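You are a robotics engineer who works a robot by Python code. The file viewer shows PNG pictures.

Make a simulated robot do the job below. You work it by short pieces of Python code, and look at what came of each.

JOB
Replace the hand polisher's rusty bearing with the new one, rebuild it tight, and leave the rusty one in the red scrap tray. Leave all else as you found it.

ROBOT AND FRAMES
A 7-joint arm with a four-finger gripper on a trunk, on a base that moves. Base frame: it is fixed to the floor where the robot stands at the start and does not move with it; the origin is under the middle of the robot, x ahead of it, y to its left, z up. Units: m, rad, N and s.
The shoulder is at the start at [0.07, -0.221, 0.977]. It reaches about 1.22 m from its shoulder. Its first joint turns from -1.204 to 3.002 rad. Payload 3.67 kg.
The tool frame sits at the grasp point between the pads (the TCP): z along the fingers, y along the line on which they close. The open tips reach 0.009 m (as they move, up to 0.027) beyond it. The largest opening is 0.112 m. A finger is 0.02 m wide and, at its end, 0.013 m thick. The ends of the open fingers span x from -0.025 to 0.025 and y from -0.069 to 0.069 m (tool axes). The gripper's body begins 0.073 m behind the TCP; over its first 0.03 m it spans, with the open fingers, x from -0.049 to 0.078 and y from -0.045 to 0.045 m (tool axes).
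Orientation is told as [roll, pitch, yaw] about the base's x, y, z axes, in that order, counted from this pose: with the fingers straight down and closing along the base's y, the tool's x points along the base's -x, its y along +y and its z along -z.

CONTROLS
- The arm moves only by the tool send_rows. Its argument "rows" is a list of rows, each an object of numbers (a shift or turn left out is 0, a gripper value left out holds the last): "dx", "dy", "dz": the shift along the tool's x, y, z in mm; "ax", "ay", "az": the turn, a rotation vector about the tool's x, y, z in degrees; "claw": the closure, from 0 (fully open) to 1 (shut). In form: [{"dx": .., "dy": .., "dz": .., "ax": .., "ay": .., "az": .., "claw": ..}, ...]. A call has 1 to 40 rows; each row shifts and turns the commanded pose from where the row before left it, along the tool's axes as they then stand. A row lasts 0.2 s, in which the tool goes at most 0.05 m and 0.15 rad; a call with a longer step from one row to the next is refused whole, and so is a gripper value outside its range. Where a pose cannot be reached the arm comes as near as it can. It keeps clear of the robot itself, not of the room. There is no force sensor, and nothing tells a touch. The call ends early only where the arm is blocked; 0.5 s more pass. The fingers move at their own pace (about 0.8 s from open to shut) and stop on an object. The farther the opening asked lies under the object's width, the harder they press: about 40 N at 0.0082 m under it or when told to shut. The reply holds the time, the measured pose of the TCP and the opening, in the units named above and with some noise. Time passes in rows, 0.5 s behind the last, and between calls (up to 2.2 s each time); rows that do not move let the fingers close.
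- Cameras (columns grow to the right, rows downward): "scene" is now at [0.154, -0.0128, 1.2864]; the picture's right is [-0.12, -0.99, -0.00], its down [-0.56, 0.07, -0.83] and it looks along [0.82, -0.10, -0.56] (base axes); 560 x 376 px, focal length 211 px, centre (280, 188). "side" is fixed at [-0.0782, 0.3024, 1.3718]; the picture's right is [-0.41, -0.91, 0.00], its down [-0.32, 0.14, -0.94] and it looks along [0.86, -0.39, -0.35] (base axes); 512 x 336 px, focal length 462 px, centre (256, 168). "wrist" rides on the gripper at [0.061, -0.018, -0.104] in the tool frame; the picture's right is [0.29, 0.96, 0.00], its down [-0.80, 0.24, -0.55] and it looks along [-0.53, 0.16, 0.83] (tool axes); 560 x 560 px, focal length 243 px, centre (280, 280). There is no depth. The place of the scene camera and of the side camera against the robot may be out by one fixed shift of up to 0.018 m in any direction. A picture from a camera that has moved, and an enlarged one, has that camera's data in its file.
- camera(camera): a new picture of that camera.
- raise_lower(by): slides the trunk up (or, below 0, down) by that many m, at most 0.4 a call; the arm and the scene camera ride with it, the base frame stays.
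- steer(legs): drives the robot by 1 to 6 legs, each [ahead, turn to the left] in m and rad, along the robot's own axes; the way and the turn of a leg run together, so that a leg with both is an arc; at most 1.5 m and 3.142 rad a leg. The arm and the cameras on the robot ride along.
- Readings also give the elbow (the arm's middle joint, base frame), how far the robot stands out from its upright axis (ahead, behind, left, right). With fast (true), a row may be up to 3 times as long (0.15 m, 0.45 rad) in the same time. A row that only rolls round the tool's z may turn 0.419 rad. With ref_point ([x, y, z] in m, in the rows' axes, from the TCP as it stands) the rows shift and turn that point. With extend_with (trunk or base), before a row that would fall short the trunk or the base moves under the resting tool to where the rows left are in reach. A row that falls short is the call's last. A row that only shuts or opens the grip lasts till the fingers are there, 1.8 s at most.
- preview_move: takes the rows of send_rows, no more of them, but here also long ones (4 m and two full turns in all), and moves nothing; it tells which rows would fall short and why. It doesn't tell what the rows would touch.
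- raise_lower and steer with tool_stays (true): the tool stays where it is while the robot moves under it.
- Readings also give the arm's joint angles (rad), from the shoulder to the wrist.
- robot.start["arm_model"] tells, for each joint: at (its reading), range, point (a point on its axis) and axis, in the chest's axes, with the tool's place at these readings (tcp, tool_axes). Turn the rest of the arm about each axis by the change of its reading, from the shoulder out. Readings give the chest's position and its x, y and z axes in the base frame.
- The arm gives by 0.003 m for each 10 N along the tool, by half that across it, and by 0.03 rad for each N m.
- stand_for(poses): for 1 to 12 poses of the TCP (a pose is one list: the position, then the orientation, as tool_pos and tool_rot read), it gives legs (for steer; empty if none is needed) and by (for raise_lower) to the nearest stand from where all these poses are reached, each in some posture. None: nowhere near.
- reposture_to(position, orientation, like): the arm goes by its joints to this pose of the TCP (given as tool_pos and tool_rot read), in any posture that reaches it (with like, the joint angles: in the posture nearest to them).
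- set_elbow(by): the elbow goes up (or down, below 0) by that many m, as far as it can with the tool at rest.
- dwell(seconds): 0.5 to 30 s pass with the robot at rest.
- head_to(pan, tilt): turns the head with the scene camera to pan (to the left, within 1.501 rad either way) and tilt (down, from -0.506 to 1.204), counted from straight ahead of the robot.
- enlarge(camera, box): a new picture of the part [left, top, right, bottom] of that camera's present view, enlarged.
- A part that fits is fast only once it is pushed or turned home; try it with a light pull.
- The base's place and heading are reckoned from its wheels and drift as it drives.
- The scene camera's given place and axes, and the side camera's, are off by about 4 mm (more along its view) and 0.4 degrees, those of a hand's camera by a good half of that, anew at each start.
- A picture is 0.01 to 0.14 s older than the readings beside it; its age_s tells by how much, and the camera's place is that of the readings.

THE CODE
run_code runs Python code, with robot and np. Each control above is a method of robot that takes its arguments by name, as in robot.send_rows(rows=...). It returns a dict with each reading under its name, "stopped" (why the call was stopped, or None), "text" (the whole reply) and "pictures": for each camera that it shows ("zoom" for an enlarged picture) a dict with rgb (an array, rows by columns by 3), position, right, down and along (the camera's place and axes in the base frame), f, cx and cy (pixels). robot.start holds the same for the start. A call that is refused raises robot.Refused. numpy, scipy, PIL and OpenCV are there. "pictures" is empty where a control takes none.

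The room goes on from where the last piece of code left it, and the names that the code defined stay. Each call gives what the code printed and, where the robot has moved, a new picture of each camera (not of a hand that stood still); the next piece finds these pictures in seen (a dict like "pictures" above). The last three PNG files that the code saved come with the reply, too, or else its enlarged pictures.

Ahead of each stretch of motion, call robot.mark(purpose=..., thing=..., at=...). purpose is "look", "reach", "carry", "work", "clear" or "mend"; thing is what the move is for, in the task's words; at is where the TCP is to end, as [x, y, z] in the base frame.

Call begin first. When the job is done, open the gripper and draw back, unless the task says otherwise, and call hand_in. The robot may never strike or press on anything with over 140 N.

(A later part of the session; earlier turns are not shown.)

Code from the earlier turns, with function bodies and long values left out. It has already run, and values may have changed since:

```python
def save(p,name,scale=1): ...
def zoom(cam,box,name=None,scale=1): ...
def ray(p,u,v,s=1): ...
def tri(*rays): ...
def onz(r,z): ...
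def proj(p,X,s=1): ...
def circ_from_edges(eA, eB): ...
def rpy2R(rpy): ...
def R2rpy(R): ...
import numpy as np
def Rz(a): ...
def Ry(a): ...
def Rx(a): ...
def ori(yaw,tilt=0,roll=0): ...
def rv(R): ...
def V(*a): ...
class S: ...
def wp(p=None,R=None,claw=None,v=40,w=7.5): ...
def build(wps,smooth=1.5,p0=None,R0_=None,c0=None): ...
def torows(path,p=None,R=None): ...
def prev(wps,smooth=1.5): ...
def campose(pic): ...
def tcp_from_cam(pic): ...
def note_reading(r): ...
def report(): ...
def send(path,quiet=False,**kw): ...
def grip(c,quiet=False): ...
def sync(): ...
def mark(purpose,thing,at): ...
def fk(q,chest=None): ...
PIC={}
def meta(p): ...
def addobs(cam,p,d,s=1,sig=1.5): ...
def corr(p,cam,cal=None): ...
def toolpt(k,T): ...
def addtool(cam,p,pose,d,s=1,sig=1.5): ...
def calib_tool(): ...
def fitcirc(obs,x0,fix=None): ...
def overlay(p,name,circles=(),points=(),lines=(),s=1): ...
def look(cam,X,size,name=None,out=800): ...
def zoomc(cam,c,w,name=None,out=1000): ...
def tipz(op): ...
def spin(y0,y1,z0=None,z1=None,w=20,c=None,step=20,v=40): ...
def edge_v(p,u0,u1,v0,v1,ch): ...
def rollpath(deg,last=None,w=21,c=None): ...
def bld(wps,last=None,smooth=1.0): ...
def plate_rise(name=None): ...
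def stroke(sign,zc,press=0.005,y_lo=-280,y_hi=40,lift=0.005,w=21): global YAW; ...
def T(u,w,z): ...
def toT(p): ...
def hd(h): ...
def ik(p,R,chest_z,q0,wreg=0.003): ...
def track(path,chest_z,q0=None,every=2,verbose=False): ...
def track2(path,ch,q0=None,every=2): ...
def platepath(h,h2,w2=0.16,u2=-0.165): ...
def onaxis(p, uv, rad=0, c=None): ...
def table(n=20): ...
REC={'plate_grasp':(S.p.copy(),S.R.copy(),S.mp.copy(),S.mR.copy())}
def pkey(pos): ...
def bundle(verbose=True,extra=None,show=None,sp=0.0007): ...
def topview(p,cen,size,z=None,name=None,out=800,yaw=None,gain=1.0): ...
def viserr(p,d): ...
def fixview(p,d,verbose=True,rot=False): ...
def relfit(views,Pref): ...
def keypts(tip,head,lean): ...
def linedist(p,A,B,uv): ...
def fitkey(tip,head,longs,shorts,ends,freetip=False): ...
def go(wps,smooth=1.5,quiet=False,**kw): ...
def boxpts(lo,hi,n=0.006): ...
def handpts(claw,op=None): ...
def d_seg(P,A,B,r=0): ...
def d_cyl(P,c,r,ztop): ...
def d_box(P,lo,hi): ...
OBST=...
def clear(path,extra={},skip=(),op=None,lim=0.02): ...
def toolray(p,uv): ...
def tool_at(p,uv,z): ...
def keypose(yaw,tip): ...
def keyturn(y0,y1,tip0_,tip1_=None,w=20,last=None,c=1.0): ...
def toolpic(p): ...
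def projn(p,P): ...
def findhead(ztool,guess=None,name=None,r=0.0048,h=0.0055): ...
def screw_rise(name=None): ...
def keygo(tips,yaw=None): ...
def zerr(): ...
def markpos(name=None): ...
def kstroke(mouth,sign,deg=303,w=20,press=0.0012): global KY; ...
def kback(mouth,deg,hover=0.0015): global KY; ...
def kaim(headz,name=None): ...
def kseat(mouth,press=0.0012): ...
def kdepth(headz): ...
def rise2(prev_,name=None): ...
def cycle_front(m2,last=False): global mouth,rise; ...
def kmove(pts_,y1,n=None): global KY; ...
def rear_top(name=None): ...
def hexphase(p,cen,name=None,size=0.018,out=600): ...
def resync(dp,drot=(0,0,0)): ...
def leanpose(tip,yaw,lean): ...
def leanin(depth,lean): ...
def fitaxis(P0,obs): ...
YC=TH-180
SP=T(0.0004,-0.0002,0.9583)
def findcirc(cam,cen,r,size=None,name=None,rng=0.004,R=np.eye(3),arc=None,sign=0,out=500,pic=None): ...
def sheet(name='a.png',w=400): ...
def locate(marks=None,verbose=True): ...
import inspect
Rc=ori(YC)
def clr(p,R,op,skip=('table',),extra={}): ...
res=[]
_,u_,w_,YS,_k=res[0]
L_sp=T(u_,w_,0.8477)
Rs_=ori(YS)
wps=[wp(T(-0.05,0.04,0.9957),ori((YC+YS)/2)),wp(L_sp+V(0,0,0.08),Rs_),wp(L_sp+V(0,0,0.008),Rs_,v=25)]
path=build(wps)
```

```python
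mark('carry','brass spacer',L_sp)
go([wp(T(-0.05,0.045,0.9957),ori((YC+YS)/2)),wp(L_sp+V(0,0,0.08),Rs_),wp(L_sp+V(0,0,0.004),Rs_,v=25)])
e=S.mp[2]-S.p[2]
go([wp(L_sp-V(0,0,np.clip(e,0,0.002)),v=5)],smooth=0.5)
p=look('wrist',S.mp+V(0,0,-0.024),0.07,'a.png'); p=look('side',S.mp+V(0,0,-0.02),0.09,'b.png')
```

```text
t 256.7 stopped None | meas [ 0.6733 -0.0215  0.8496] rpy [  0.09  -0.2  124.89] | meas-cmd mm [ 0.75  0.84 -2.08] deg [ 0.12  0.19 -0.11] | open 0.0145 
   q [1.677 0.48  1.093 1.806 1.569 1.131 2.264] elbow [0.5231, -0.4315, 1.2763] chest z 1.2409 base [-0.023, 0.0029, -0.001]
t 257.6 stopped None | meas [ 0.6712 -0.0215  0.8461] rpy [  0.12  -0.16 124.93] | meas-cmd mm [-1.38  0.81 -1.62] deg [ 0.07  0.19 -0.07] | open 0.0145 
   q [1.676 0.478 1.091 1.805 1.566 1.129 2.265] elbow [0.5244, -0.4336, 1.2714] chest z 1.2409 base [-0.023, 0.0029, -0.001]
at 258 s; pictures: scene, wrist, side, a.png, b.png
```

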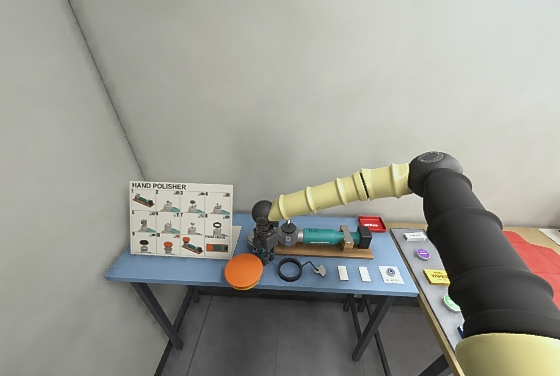

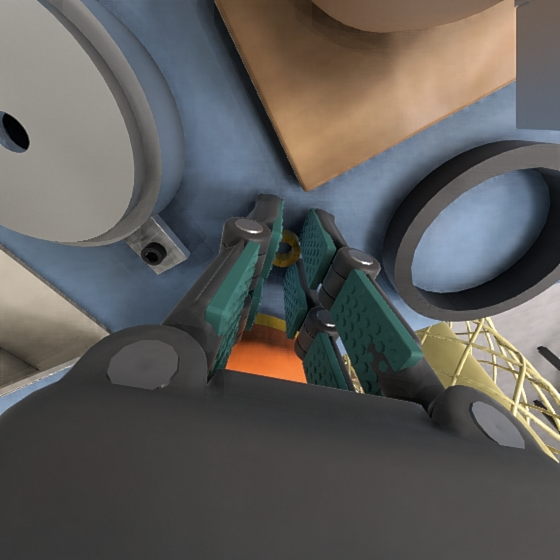

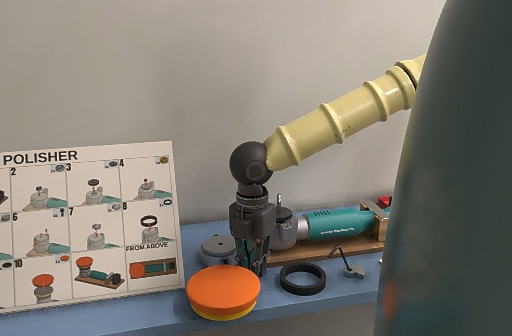

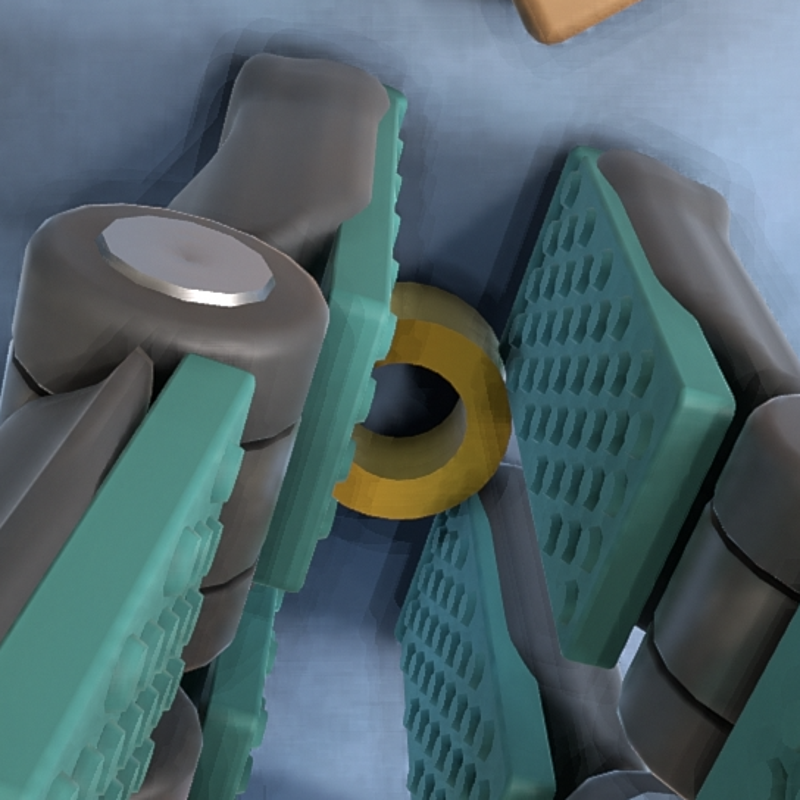

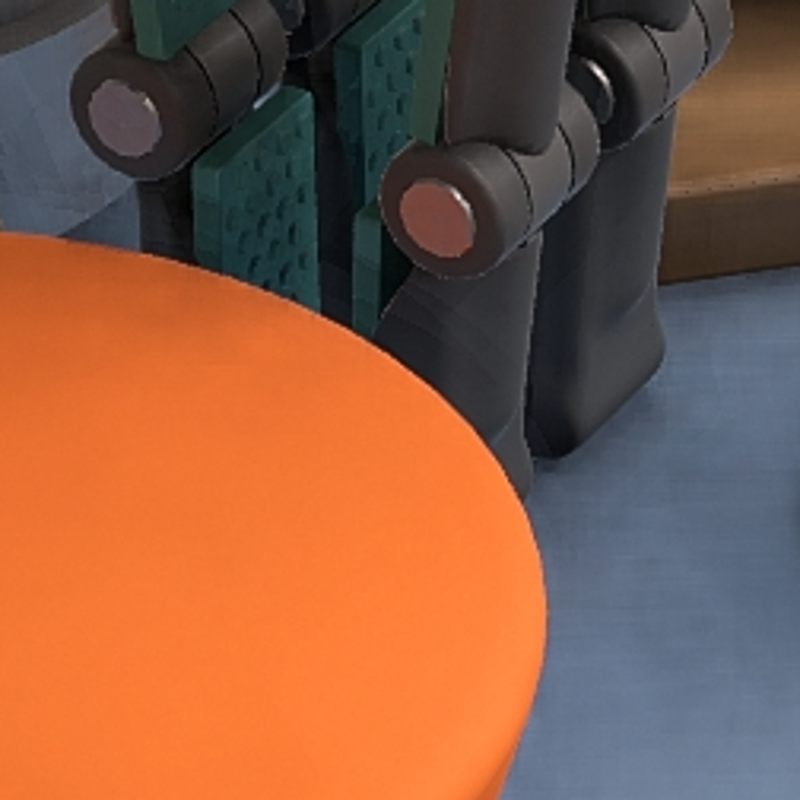

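```python
REC['sp_laid']=(S.p.copy(),S.R.copy(),S.mp.copy(),S.mR.copy()); PIC['sp_held']=p_sp=look('wrist',S.mp+V(0,0,-0.024),0.07)
mark('clear','brass spacer',L_sp+V(0,0,0.1))
grip(0.76,quiet=True); print(S.open)
PIC['sp_laid']=look('wrist',S.mp+V(0,0,-0.024),0.07,'a.png')
OBST['spacer']=lambda P: d_cyl(P,L_sp,0.0095,0.8285)
Rc=ori(YC)
print(tipz(0.059),tipz(0.078))
G_gear=V(SP[0],SP[1],0.9068+tipz(0.059))
wps=[wp(L_sp+V(0,0,0.05),Rs_,0.76),wp(L_sp+V(0,0,0.12),ori(YS+10),0.6),wp(T(-0.03,0.03,1.0),ori(YC-10),0.4),wp(V(SP[0],SP[1],0.99),Rc,0.3),wp(G_gear+V(0,0,0.014),Rc,0.3,v=25)]
path=build(wps); clear(path); print(G_gear)
```

```text
0.0269
0.024842839664410987 0.021471129740936405
clearance mm {'table': (8.1, 0), 'board': (14.7, 0), 'spindle': (17.2, 6), 'plate': (16.6, 0), 'spacer': (4.8, 0)} of 11
[ 0.7486 -0.1207  0.9316]
at 258 s; pictures: scene, wrist, side, a.png
```

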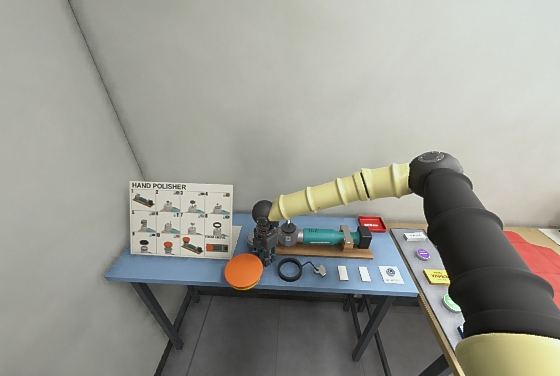

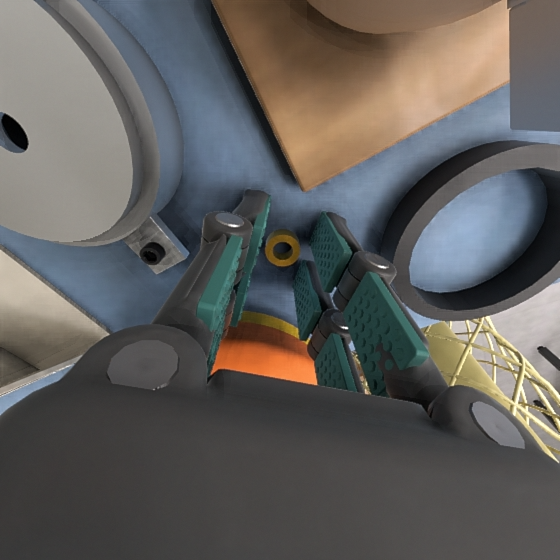

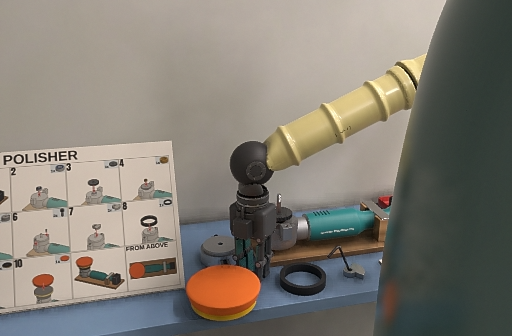

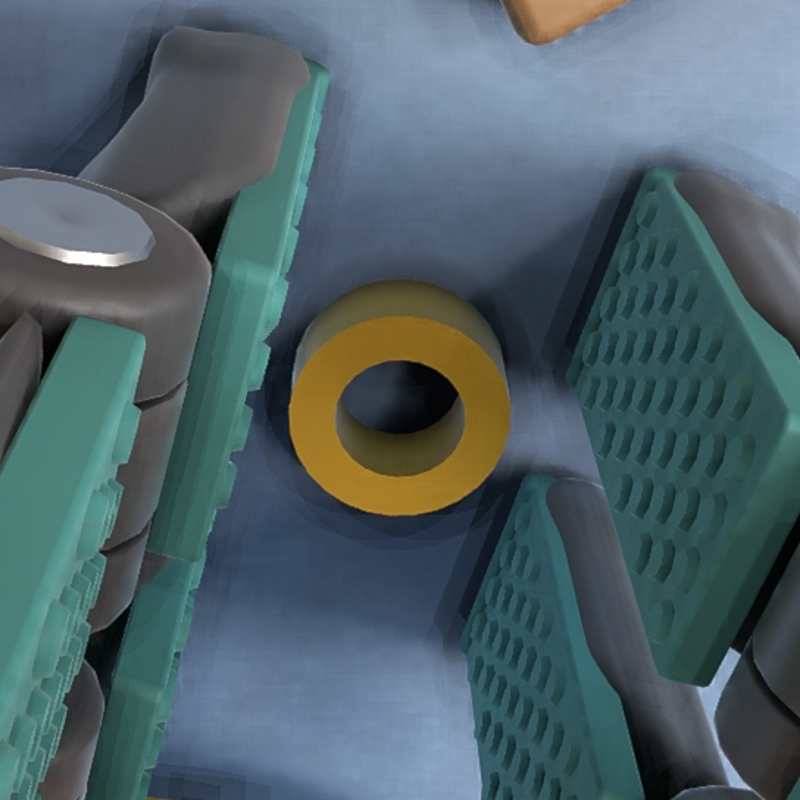

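```python
mark('reach','gear',G_gear)
go(wps)
S.dbg=[]
tp=locate(); sheet('a.png')
p=look('wrist',V(SP[0],SP[1],0.915),0.09,'b.png'); PIC['gear_on']=p
p=look('side',V(SP[0],SP[1],0.915),0.11,'c.png'); PIC['gear_on_side']=p
```

```text
t 261.0 stopped None | meas [ 0.7476 -0.1213  0.9458] rpy [ -0.1   -0.21 169.4 ] | meas-cmd mm [-1.06 -0.63  0.13] deg [ 0.14  0.19 -0.3 ] | open 0.0777 
   q [1.761 0.625 1.169 1.71  1.693 1.264 1.218] elbow [0.4834, -0.4994, 1.3071] chest z 1.2378 base [-0.023, 0.0029, -0.001]
scores [(np.float64(0.24), np.float64(0.13)), (np.float64(0.21), np.float64(0.13)), (np.float64(0.25), np.float64(-0.05))] res mm [ 0.01  0.15 -0.02 -0.01  0.02 -0.16] true-cmd [ 0.37 -0.84  0.27]
at 261 s; pictures: scene, wrist, side, a.png, b.png, c.png
```

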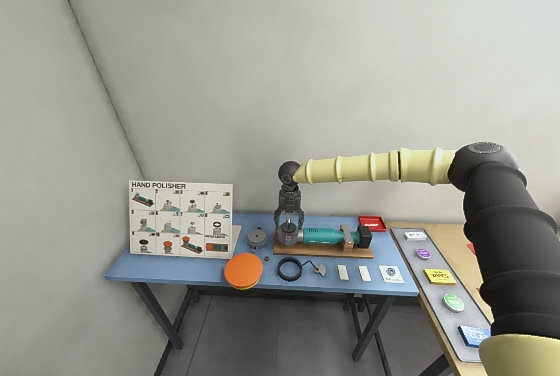

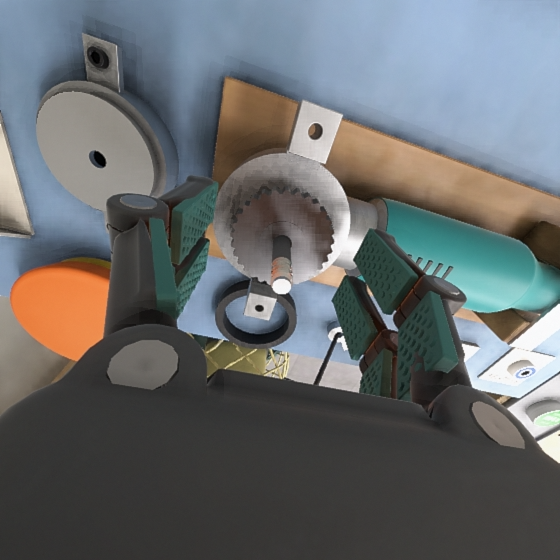

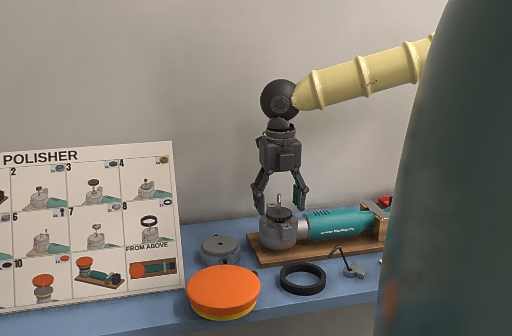

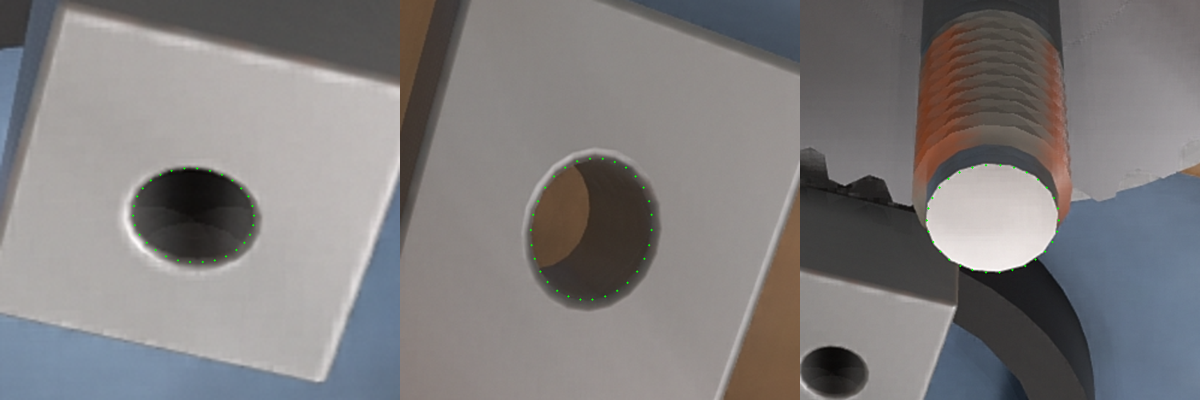

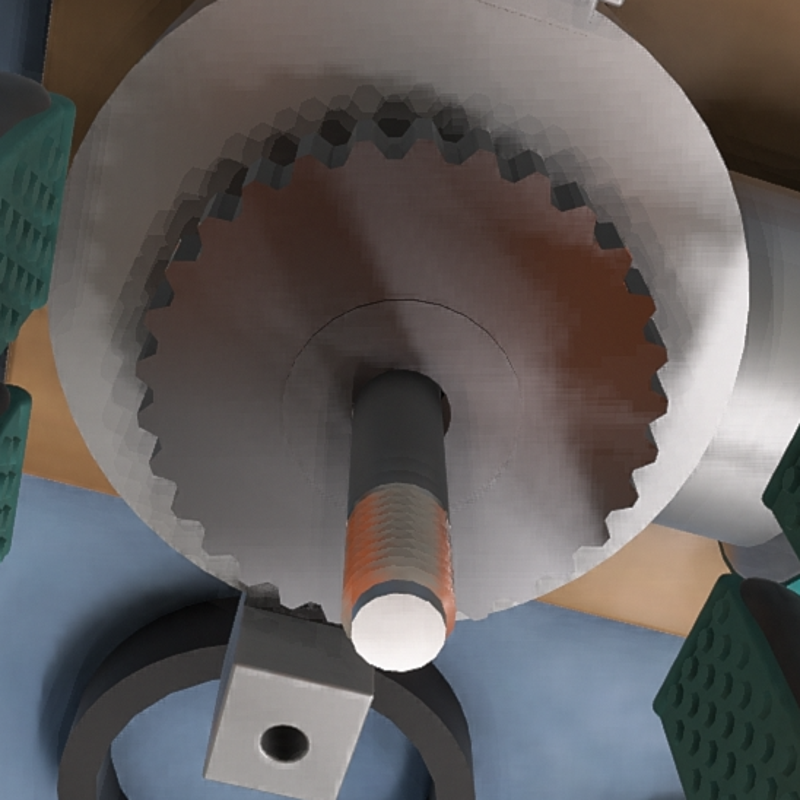

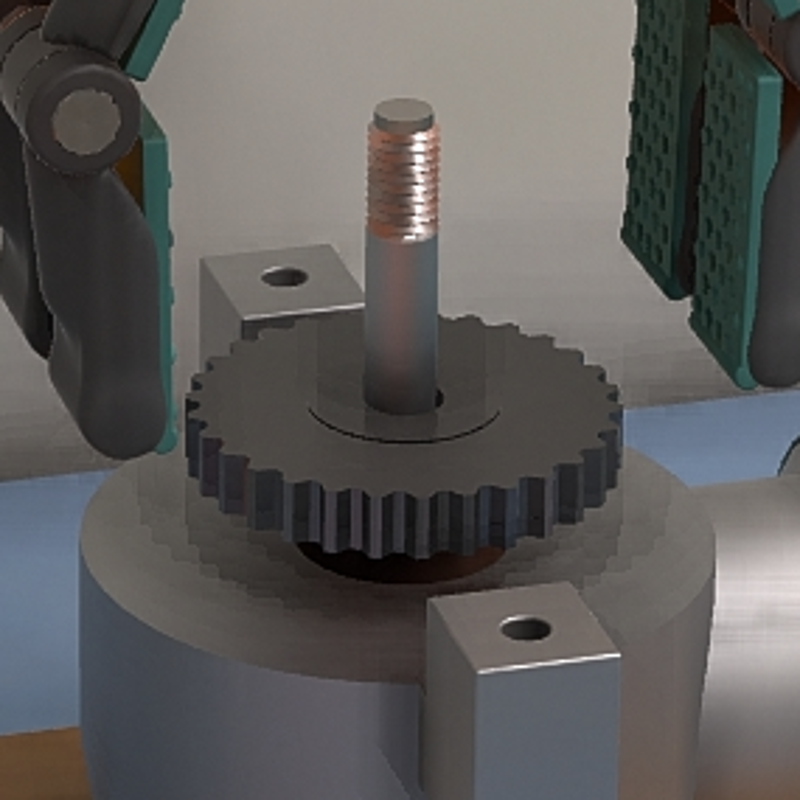

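```python
err=tp-S.p
tgt=G_gear-err*V(1,1,0.5)
go([wp(tgt,v=15,claw=0.36)],smooth=0.7,quiet=True)
op=grip(1.0)
S.dbg=[]; tp=locate(); REC['gear_grasp']=(S.p.copy(),S.R.copy(),tp.copy()); print(toT(tp))
p=look('side',V(SP[0],SP[1],0.915),0.11,'c.png')
mark('carry','gear',T(0,0.135,0.88))
go([wp(S.p+V(0,0,0.012),v=8)],smooth=0.7)
p=look('side',V(SP[0],SP[1],0.915),0.11,'b.png')
```

```text
t 263.0 stopped None | meas [ 0.746  -0.12    0.9303] rpy [ -0.23   0.24 169.42] | meas-cmd mm [-2.23 -0.11 -1.26] deg [ 0.18 -0.28 -0.28] | open 0.0572 
   q [1.749 0.621 1.157 1.71  1.674 1.243 1.227] elbow [0.486, -0.496, 1.3014] chest z 1.2377 base [-0.023, 0.0029, -0.001]
scores [(np.float64(0.25), np.float64(0.13)), (np.float64(0.21), np.float64(0.13)), (np.float64(0.25), np.float64(-0.1))] res mm [-0.02  0.25  0.06 -0.   -0.02 -0.3 ] true-cmd [-0.14 -0.84 -0.1 ]
[-0.0001 -0.0003  0.9314]
t 264.0 stopped None | meas [ 0.748  -0.1194  0.9405] rpy [ -0.32   0.19 169.34] | meas-cmd mm [-0.2   0.45 -3.03] deg [ 0.28 -0.24 -0.36] | open 0.0572 
   q [1.763 0.625 1.162 1.716 1.686 1.251 1.225] elbow [0.4839, -0.498, 1.3062] chest z 1.2377 base [-0.023, 0.0029, -0.001]
at 264 s; pictures: scene, wrist, side, c.png, b.png
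```

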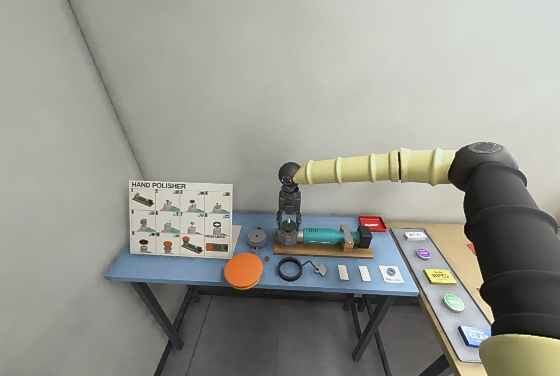

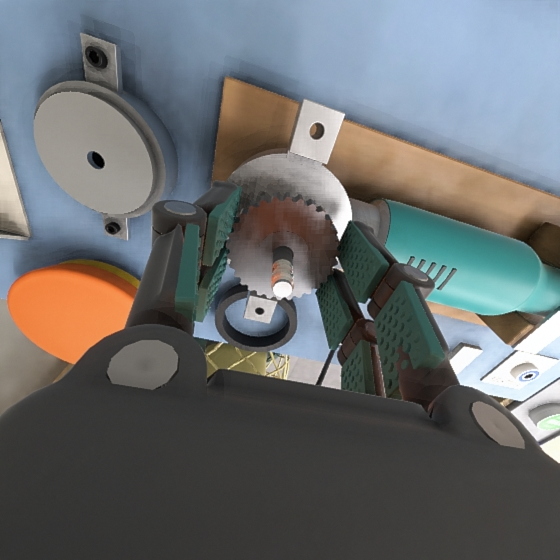

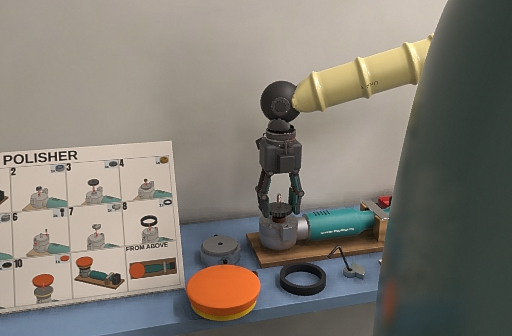

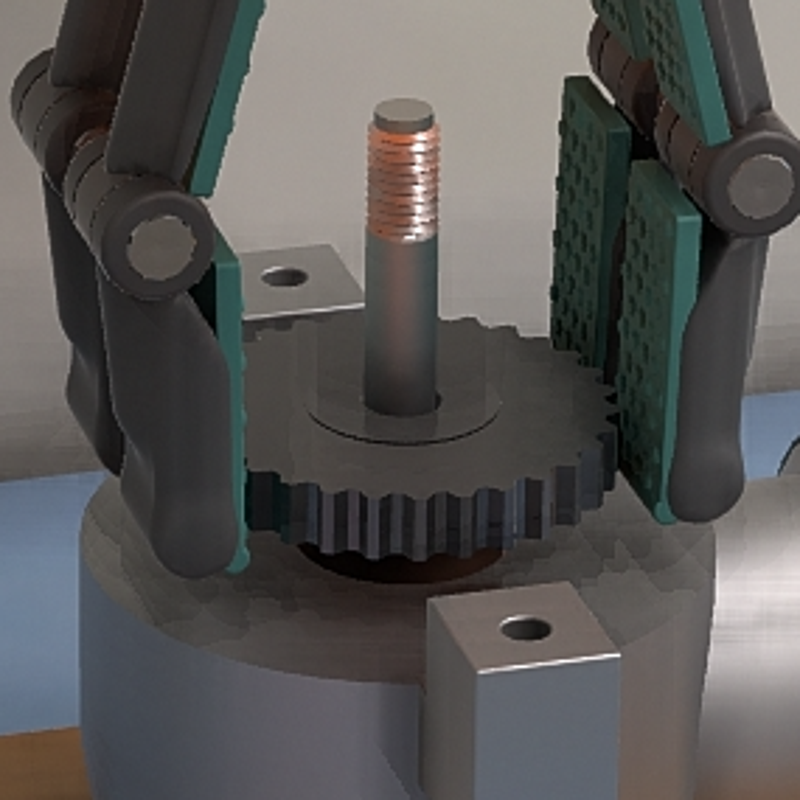

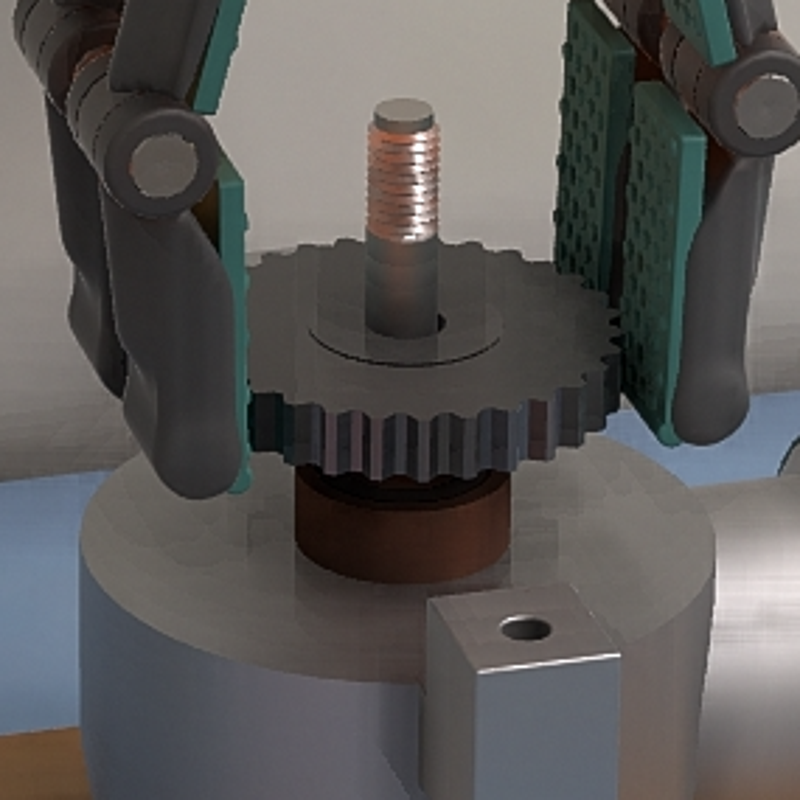

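```python
S.dbg=[]
tp=locate()
Cc=T(0,0.135,0.8549)
p,uv,sc,dk=findcirc('wrist',Cc,0.0057,rng=0.006); p['position']=p['position']+(tp-S.mp)
o,d=ray(p,*uv); Cc=o+d*(0.8549-o[2])/d[2]; print('cover bore',Cc,toT(Cc),sc)
L_gear=V(Cc[0],Cc[1],0.8808)
wps=[wp(V(S.p[0],S.p[1],0.99),v=18),wp(V(S.p[0],S.p[1],1.005),v=25),wp(V(L_gear[0],L_gear[1]-0.02,1.0)),wp(L_gear+V(0,0,0.06)),wp(L_gear+V(0,0,0.004),v=25)]
path=build(wps,1.2); clear(path,op=0.057); print([np.round(toT(a[0]),3) for a in path])
```

```text
scores [(np.float64(0.24), np.float64(0.13)), (np.float64(0.21), np.float64(0.13)), (np.float64(0.25), np.float64(-0.1))] res mm [ 0.01  0.27 -0.01 -0.01  0.01 -0.18] true-cmd [ 0.17 -1.41 -0.66]
cover bore [0.7708 0.0114 0.8549] [-0.0014  0.1338  0.8549] 0.24996585599842003
clearance mm {'spindle': (18.8, 4), 'cover': (4.7, 11)} of 12
[array([-0.   ,  0.001,  0.95 ]), array([-0.   ,  0.001,  0.966]), array([-0.   ,  0.001,  0.982]), array([-0.   ,  0.005,  0.999]), array([0.001, 0.033, 1.004]), array([0.001, 0.07 , 1.002]), array([0.002, 0.104, 0.997]), array([0.001, 0.123, 0.972]), array([-0.001,  0.132,  0.94 ]), array([-0.001,  0.134,  0.916]), array([-0.001,  0.134,  0.894]), array([-0.001,  0.134,  0.885])]
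at 264 s; pictures: 697_zoom.png, 699_zoom.png, 701_zoom.png
```

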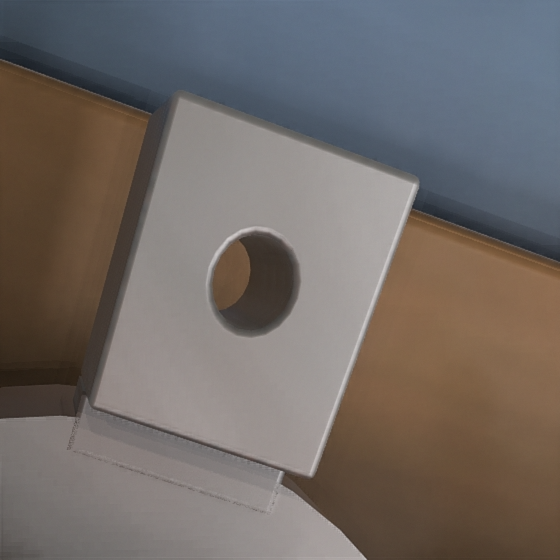

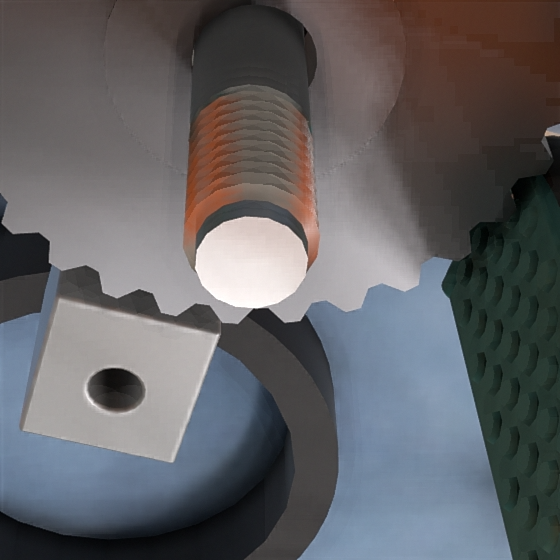

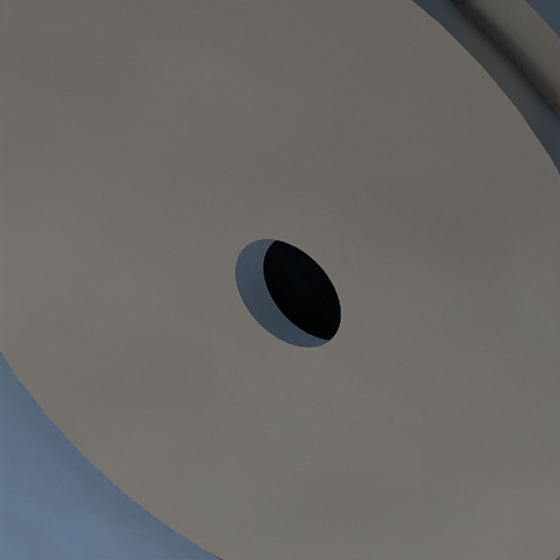

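```python
wps[0]=wp(V(S.p[0],S.p[1],0.995),v=18); wps[1]=wp(V(S.p[0],S.p[1],1.008),v=18)
go(wps,1.2)
S.dbg=[]
p=look('side',V(Cc[0],Cc[1],0.865),0.12,'a.png')
```

```text
t 266.9 stopped None | meas [0.7718 0.0113 0.8835] rpy [ -0.22   0.19 169.32] | meas-cmd mm [ 0.96 -0.08 -1.29] deg [ 0.18 -0.22 -0.38] | open 0.0572 
   q [1.662 0.374 1.168 1.536 1.674 1.201 1.311] elbow [0.5432, -0.3789, 1.2732] chest z 1.2411 base [-0.023, 0.0029, -0.001]
at 267 s; pictures: scene, wrist, side, a.png
```

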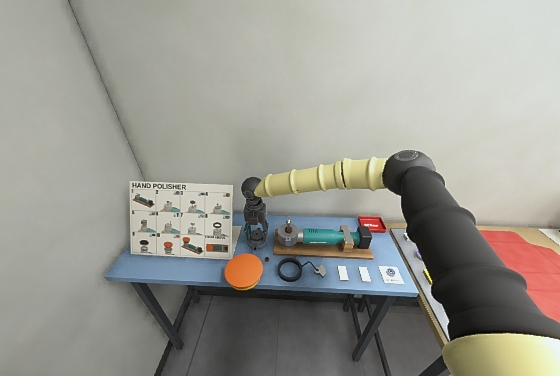

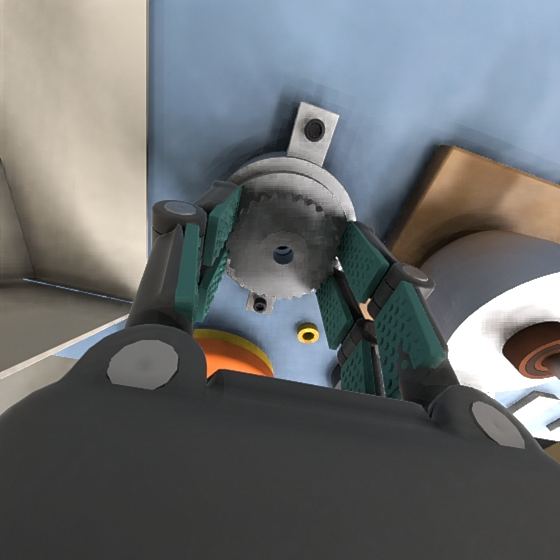

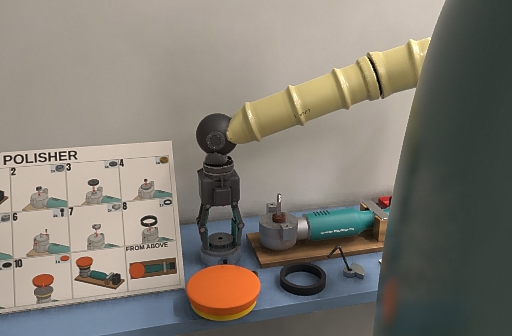

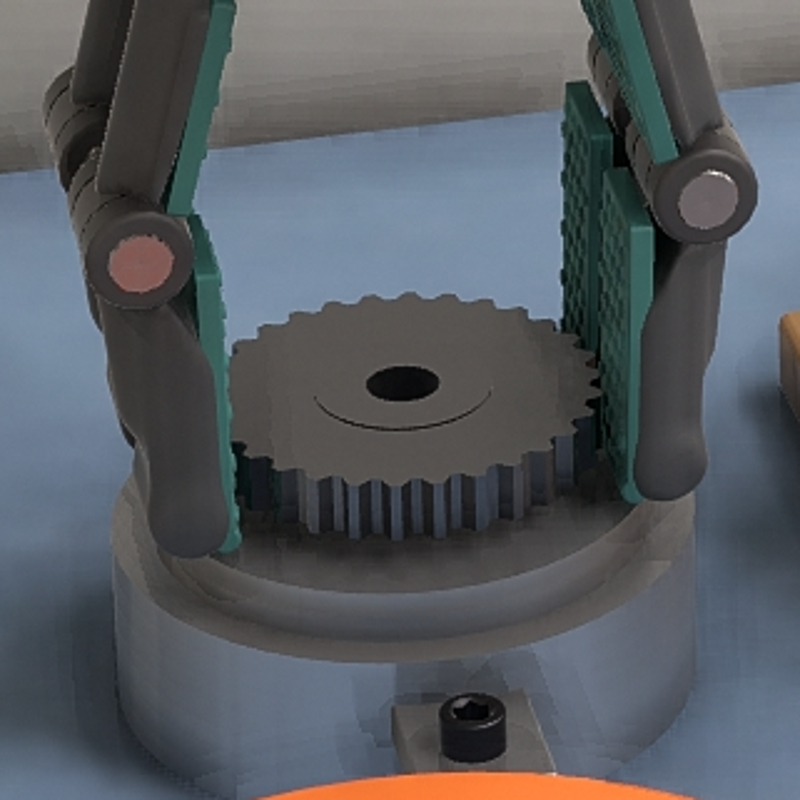

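```python
go([wp(L_gear-V(0,0,0.0003),v=5)],smooth=0.5)
REC['gear_laid']=(S.p.copy(),S.R.copy(),S.mp.copy())
pa=look('scene',V(0.81,-0.54,0.835),0.2,'a.png'); pb=look('scene',V(0.552,-0.481,0.83),0.14,'b.png')
PIC['tray_scene']=pa; PIC['new_scene']=pb
mark('clear','gear',L_gear+V(0,0,0.1))
grip(0.36,quiet=True); print(S.open)
PIC['gear_laid']=look('wrist',V(Cc[0],Cc[1],0.865),0.1)
OBST['gear']=lambda P: d_cyl(P,L_gear,0.03,0.866)
G_b=V(SP[0],SP[1],0.8947+0.0012+tipz(0.028))
wps=[wp(L_gear+V(0,0,0.06),Rc,0.36),wp(V(L_gear[0],L_gear[1]-0.02,1.0),Rc,0.5),wp(V(SP[0],SP[1],1.0),Rc,0.6),wp(G_b+V(0,0,0.012),Rc,0.6,v=25)]
path=build(wps); clear(path); print(G_b)
mark('reach','rusty bearing',G_b)
go(wps)
S.dbg=[]; tp=locate()
p=look('wrist',V(SP[0],SP[1],0.905),0.06,'c.png'); PIC['rusty_on']=p
```

```text
t 267.8 stopped None | meas [0.7701 0.0112 0.8799] rpy [ -0.02   0.07 169.29] | meas-cmd mm [-0.71 -0.25 -0.61] deg [ 0.01 -0.07 -0.41] | open 0.0572 
   q [1.658 0.375 1.175 1.534 1.67  1.211 1.309] elbow [0.5448, -0.3817, 1.2677] chest z 1.2374 base [-0.023, 0.0029, -0.001]
0.0714
clearance mm {'head': (13.2, 10), 'spindle': (12.5, 7), 'cover': (8.5, 0), 'gear': (6.2, 0)} of 11
[ 0.7486 -0.1207  0.9224]
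t 271.2 stopped None | meas [ 0.748  -0.1205  0.9344] rpy [ -0.02  -0.08 169.43] | meas-cmd mm [-0.65  0.16 -0.  ] deg [ 0.04  0.08 -0.27] | open 0.0448 
   q [1.744 0.623 1.162 1.709 1.674 1.25  1.225] elbow [0.4843, -0.4965, 1.3037] chest z 1.2421 base [-0.023, 0.0029, -0.001]
scores [(np.float64(0.24), np.float64(0.13)), (np.float64(0.16), np.float64(0.13)), (np.float64(0.25), np.float64(0.0))] res mm [-0.07  0.12  0.13  0.05 -0.03 -0.32] true-cmd [-1.01 -1.18 -0.01]
at 271 s; pictures: scene, wrist, side, a.png, b.png, c.png
```

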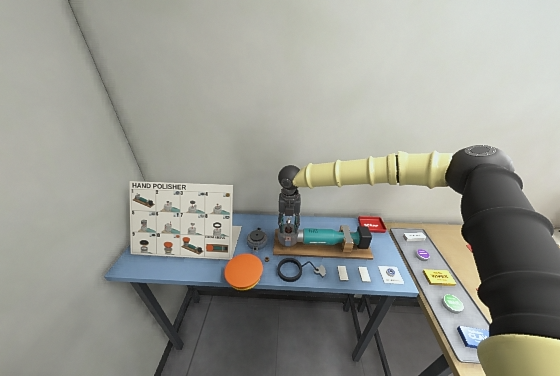

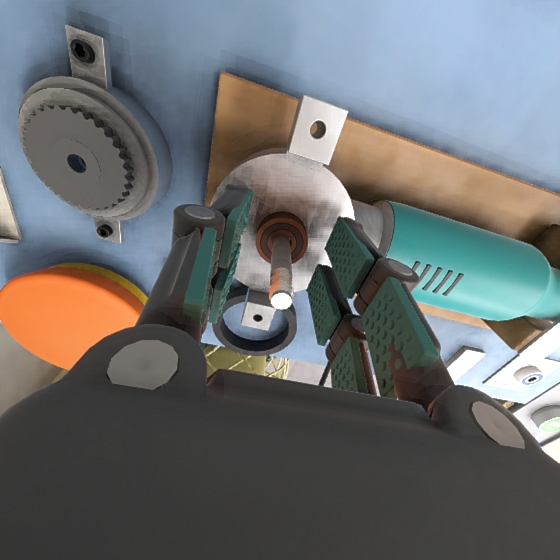

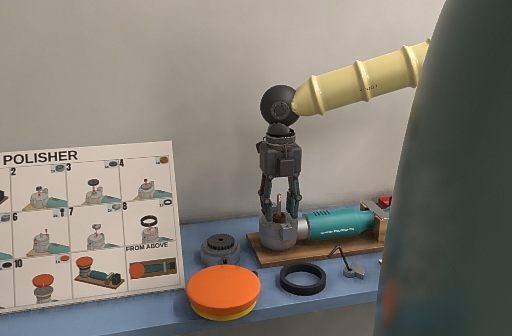

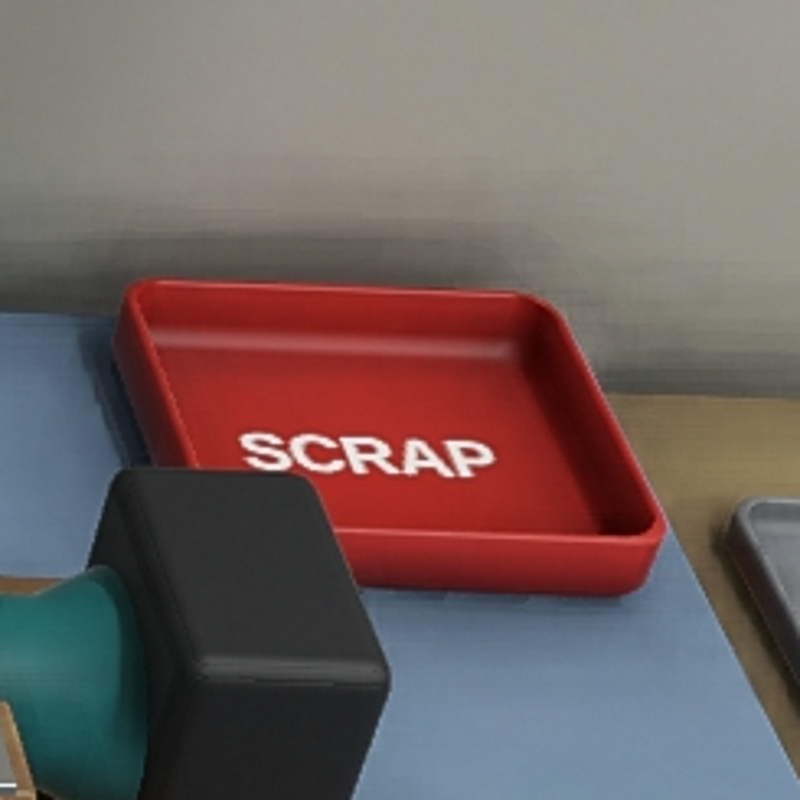

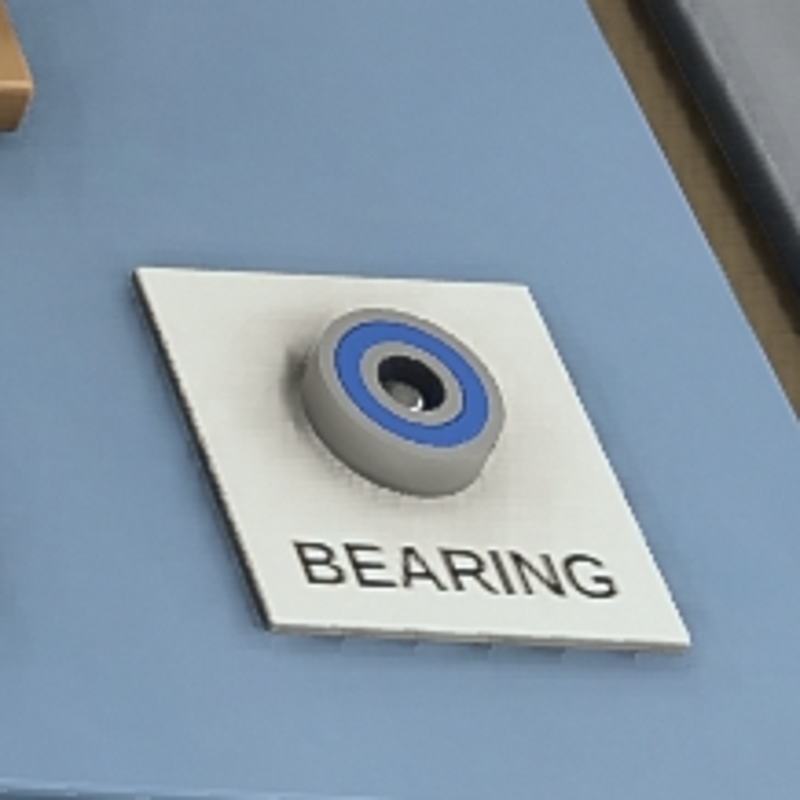

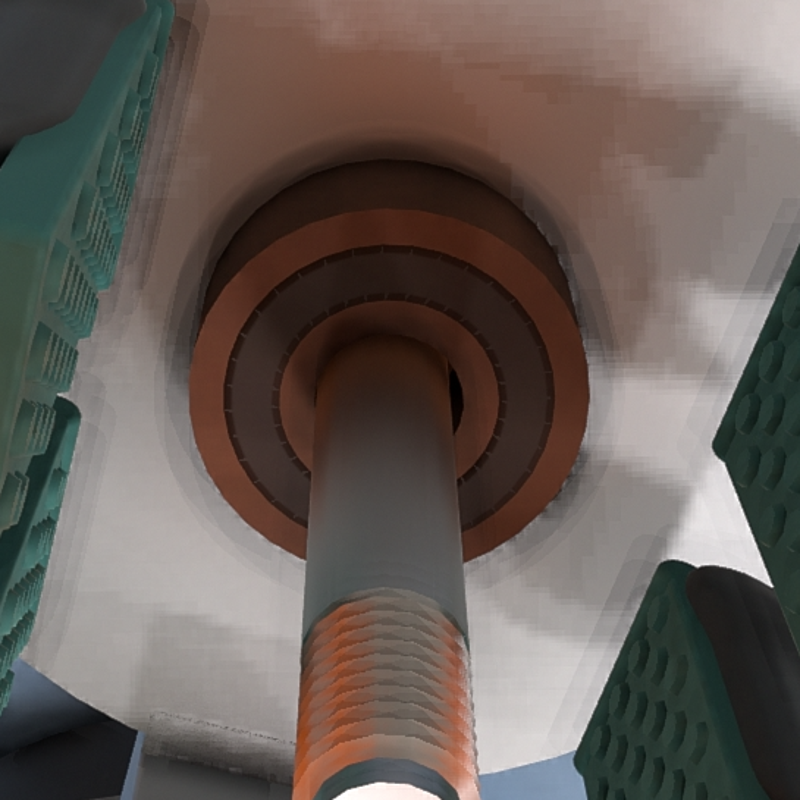

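```python
err=tp-S.p
go([wp(G_b-err*V(1,1,0.5),v=15,claw=0.64)],smooth=0.7,quiet=True)
op=grip(1.0)
S.dbg=[]; tp=locate(); REC['rusty_grasp']=(S.p.copy(),S.R.copy(),tp.copy()); print(toT(tp))
mark('carry','rusty bearing',V(0.81,-0.54,0.852))
go([wp(S.p+V(0,0,0.012),v=8)],smooth=0.7)
p=look('side',V(SP[0],SP[1],0.915),0.09,'b.png')
for z in (0.835,0.84,0.845):
    print(z,[np.round(toT(onz(pa,*uv,z)),3) for uv in ((124,280),(548,293),(668,535))])
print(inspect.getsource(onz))
```

```text
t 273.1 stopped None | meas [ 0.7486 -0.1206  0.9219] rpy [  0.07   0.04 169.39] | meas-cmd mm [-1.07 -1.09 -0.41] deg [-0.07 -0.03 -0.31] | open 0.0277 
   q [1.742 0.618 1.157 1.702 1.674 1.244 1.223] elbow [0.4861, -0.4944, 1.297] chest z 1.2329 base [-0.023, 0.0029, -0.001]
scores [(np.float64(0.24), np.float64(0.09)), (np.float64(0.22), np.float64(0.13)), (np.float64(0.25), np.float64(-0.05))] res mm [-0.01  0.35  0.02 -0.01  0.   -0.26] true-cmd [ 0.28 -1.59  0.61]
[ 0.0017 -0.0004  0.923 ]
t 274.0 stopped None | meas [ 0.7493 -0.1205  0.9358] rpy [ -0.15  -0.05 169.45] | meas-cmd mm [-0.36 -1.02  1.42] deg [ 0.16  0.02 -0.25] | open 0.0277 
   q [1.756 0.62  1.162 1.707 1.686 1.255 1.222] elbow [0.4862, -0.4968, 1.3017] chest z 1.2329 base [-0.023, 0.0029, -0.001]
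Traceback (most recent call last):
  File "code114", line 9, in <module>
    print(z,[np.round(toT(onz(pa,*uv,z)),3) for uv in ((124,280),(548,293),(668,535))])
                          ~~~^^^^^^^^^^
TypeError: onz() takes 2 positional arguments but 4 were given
at 274 s; pictures: scene, wrist, side, b.png
```

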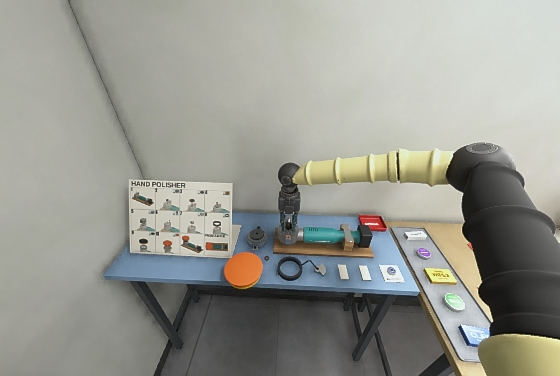

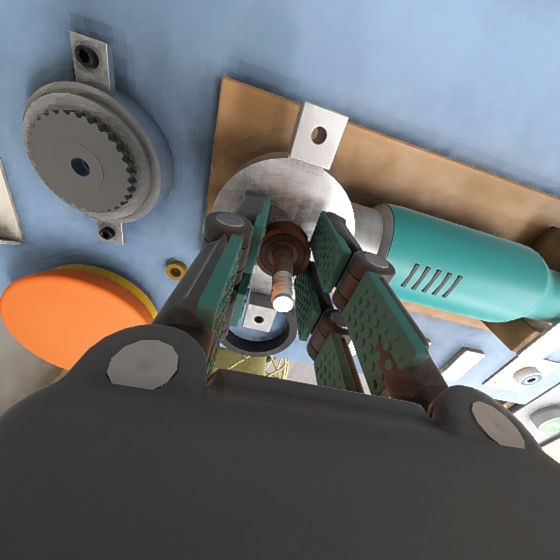

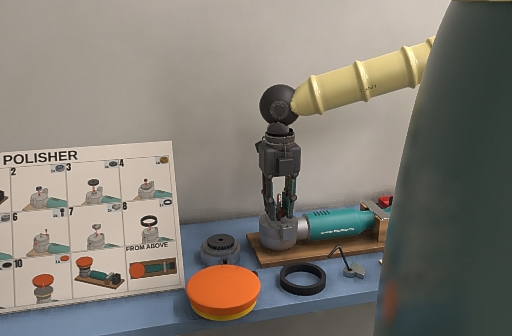

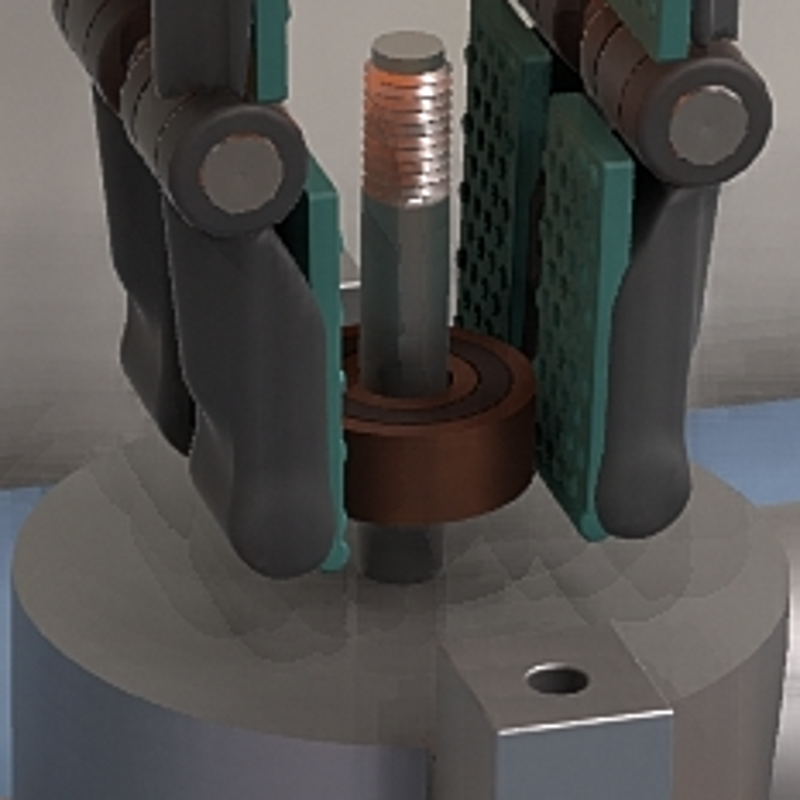

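```python
def oz(p,uv,z):
    o,d=ray(p,*uv); return o+d*(z-o[2])/d[2]
for z in (0.835,0.84,0.845):
    print(z,[np.round(toT(oz(pa,uv,z)),3) for uv in ((124,280),(548,293),(668,535))])
print('bottom front',toT(oz(pa,(500,592),0.82)),'rim front',[toT(oz(pa,(500,535),z)) for z in (0.835,0.84,0.845)])
print('battery',[np.round(toT(oz(pa,uv,0.92)),3) for uv in ((115,468),(312,473),(390,680),(195,665))])
print('new',[oz(pb,(411,383),z) for z in (0.831,0.833,0.835)], toT(oz(pb,(411,383),0.833)))
print('card',[np.round(toT(oz(pb,uv,0.822)),3) for uv in ((137,268),(527,287),(690,643),(271,624))])
# wrist view of the new bearing from here
pw=look('wrist',V(0.552,-0.481,0.83),0.12,'a.png')
ps=look('side',V(0.83,-0.5,0.84),0.15,'b.png')
```

```text
0.835 [array([ 0.176, -0.344,  0.835]), array([ 0.178, -0.452,  0.835]), array([ 0.091, -0.452,  0.835])]
0.84 [array([ 0.171, -0.342,  0.84 ]), array([ 0.172, -0.449,  0.84 ]), array([ 0.086, -0.449,  0.84 ])]
0.845 [array([ 0.165, -0.339,  0.845]), array([ 0.166, -0.446,  0.845]), array([ 0.081, -0.446,  0.845])]
bottom front [ 0.0849 -0.4144  0.82  ] rim front [array([ 0.089 , -0.4118,  0.835 ]), array([ 0.0839, -0.4089,  0.84  ]), array([ 0.0787, -0.4059,  0.845 ])]
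battery [array([ 0.017, -0.286,  0.92 ]), array([ 0.018, -0.327,  0.92 ]), array([-0.041, -0.326,  0.92 ]), array([-0.039, -0.288,  0.92 ])]
new [array([ 0.5542, -0.4842,  0.831 ]), array([ 0.553 , -0.4828,  0.833 ]), array([ 0.5518, -0.4815,  0.835 ])] [-0.1273 -0.3915  0.833 ]
card [array([-0.098, -0.357,  0.822]), array([-0.098, -0.426,  0.822]), array([-0.167, -0.426,  0.822]), array([-0.168, -0.356,  0.822])]
at 274 s; pictures: a.png, b.png
```

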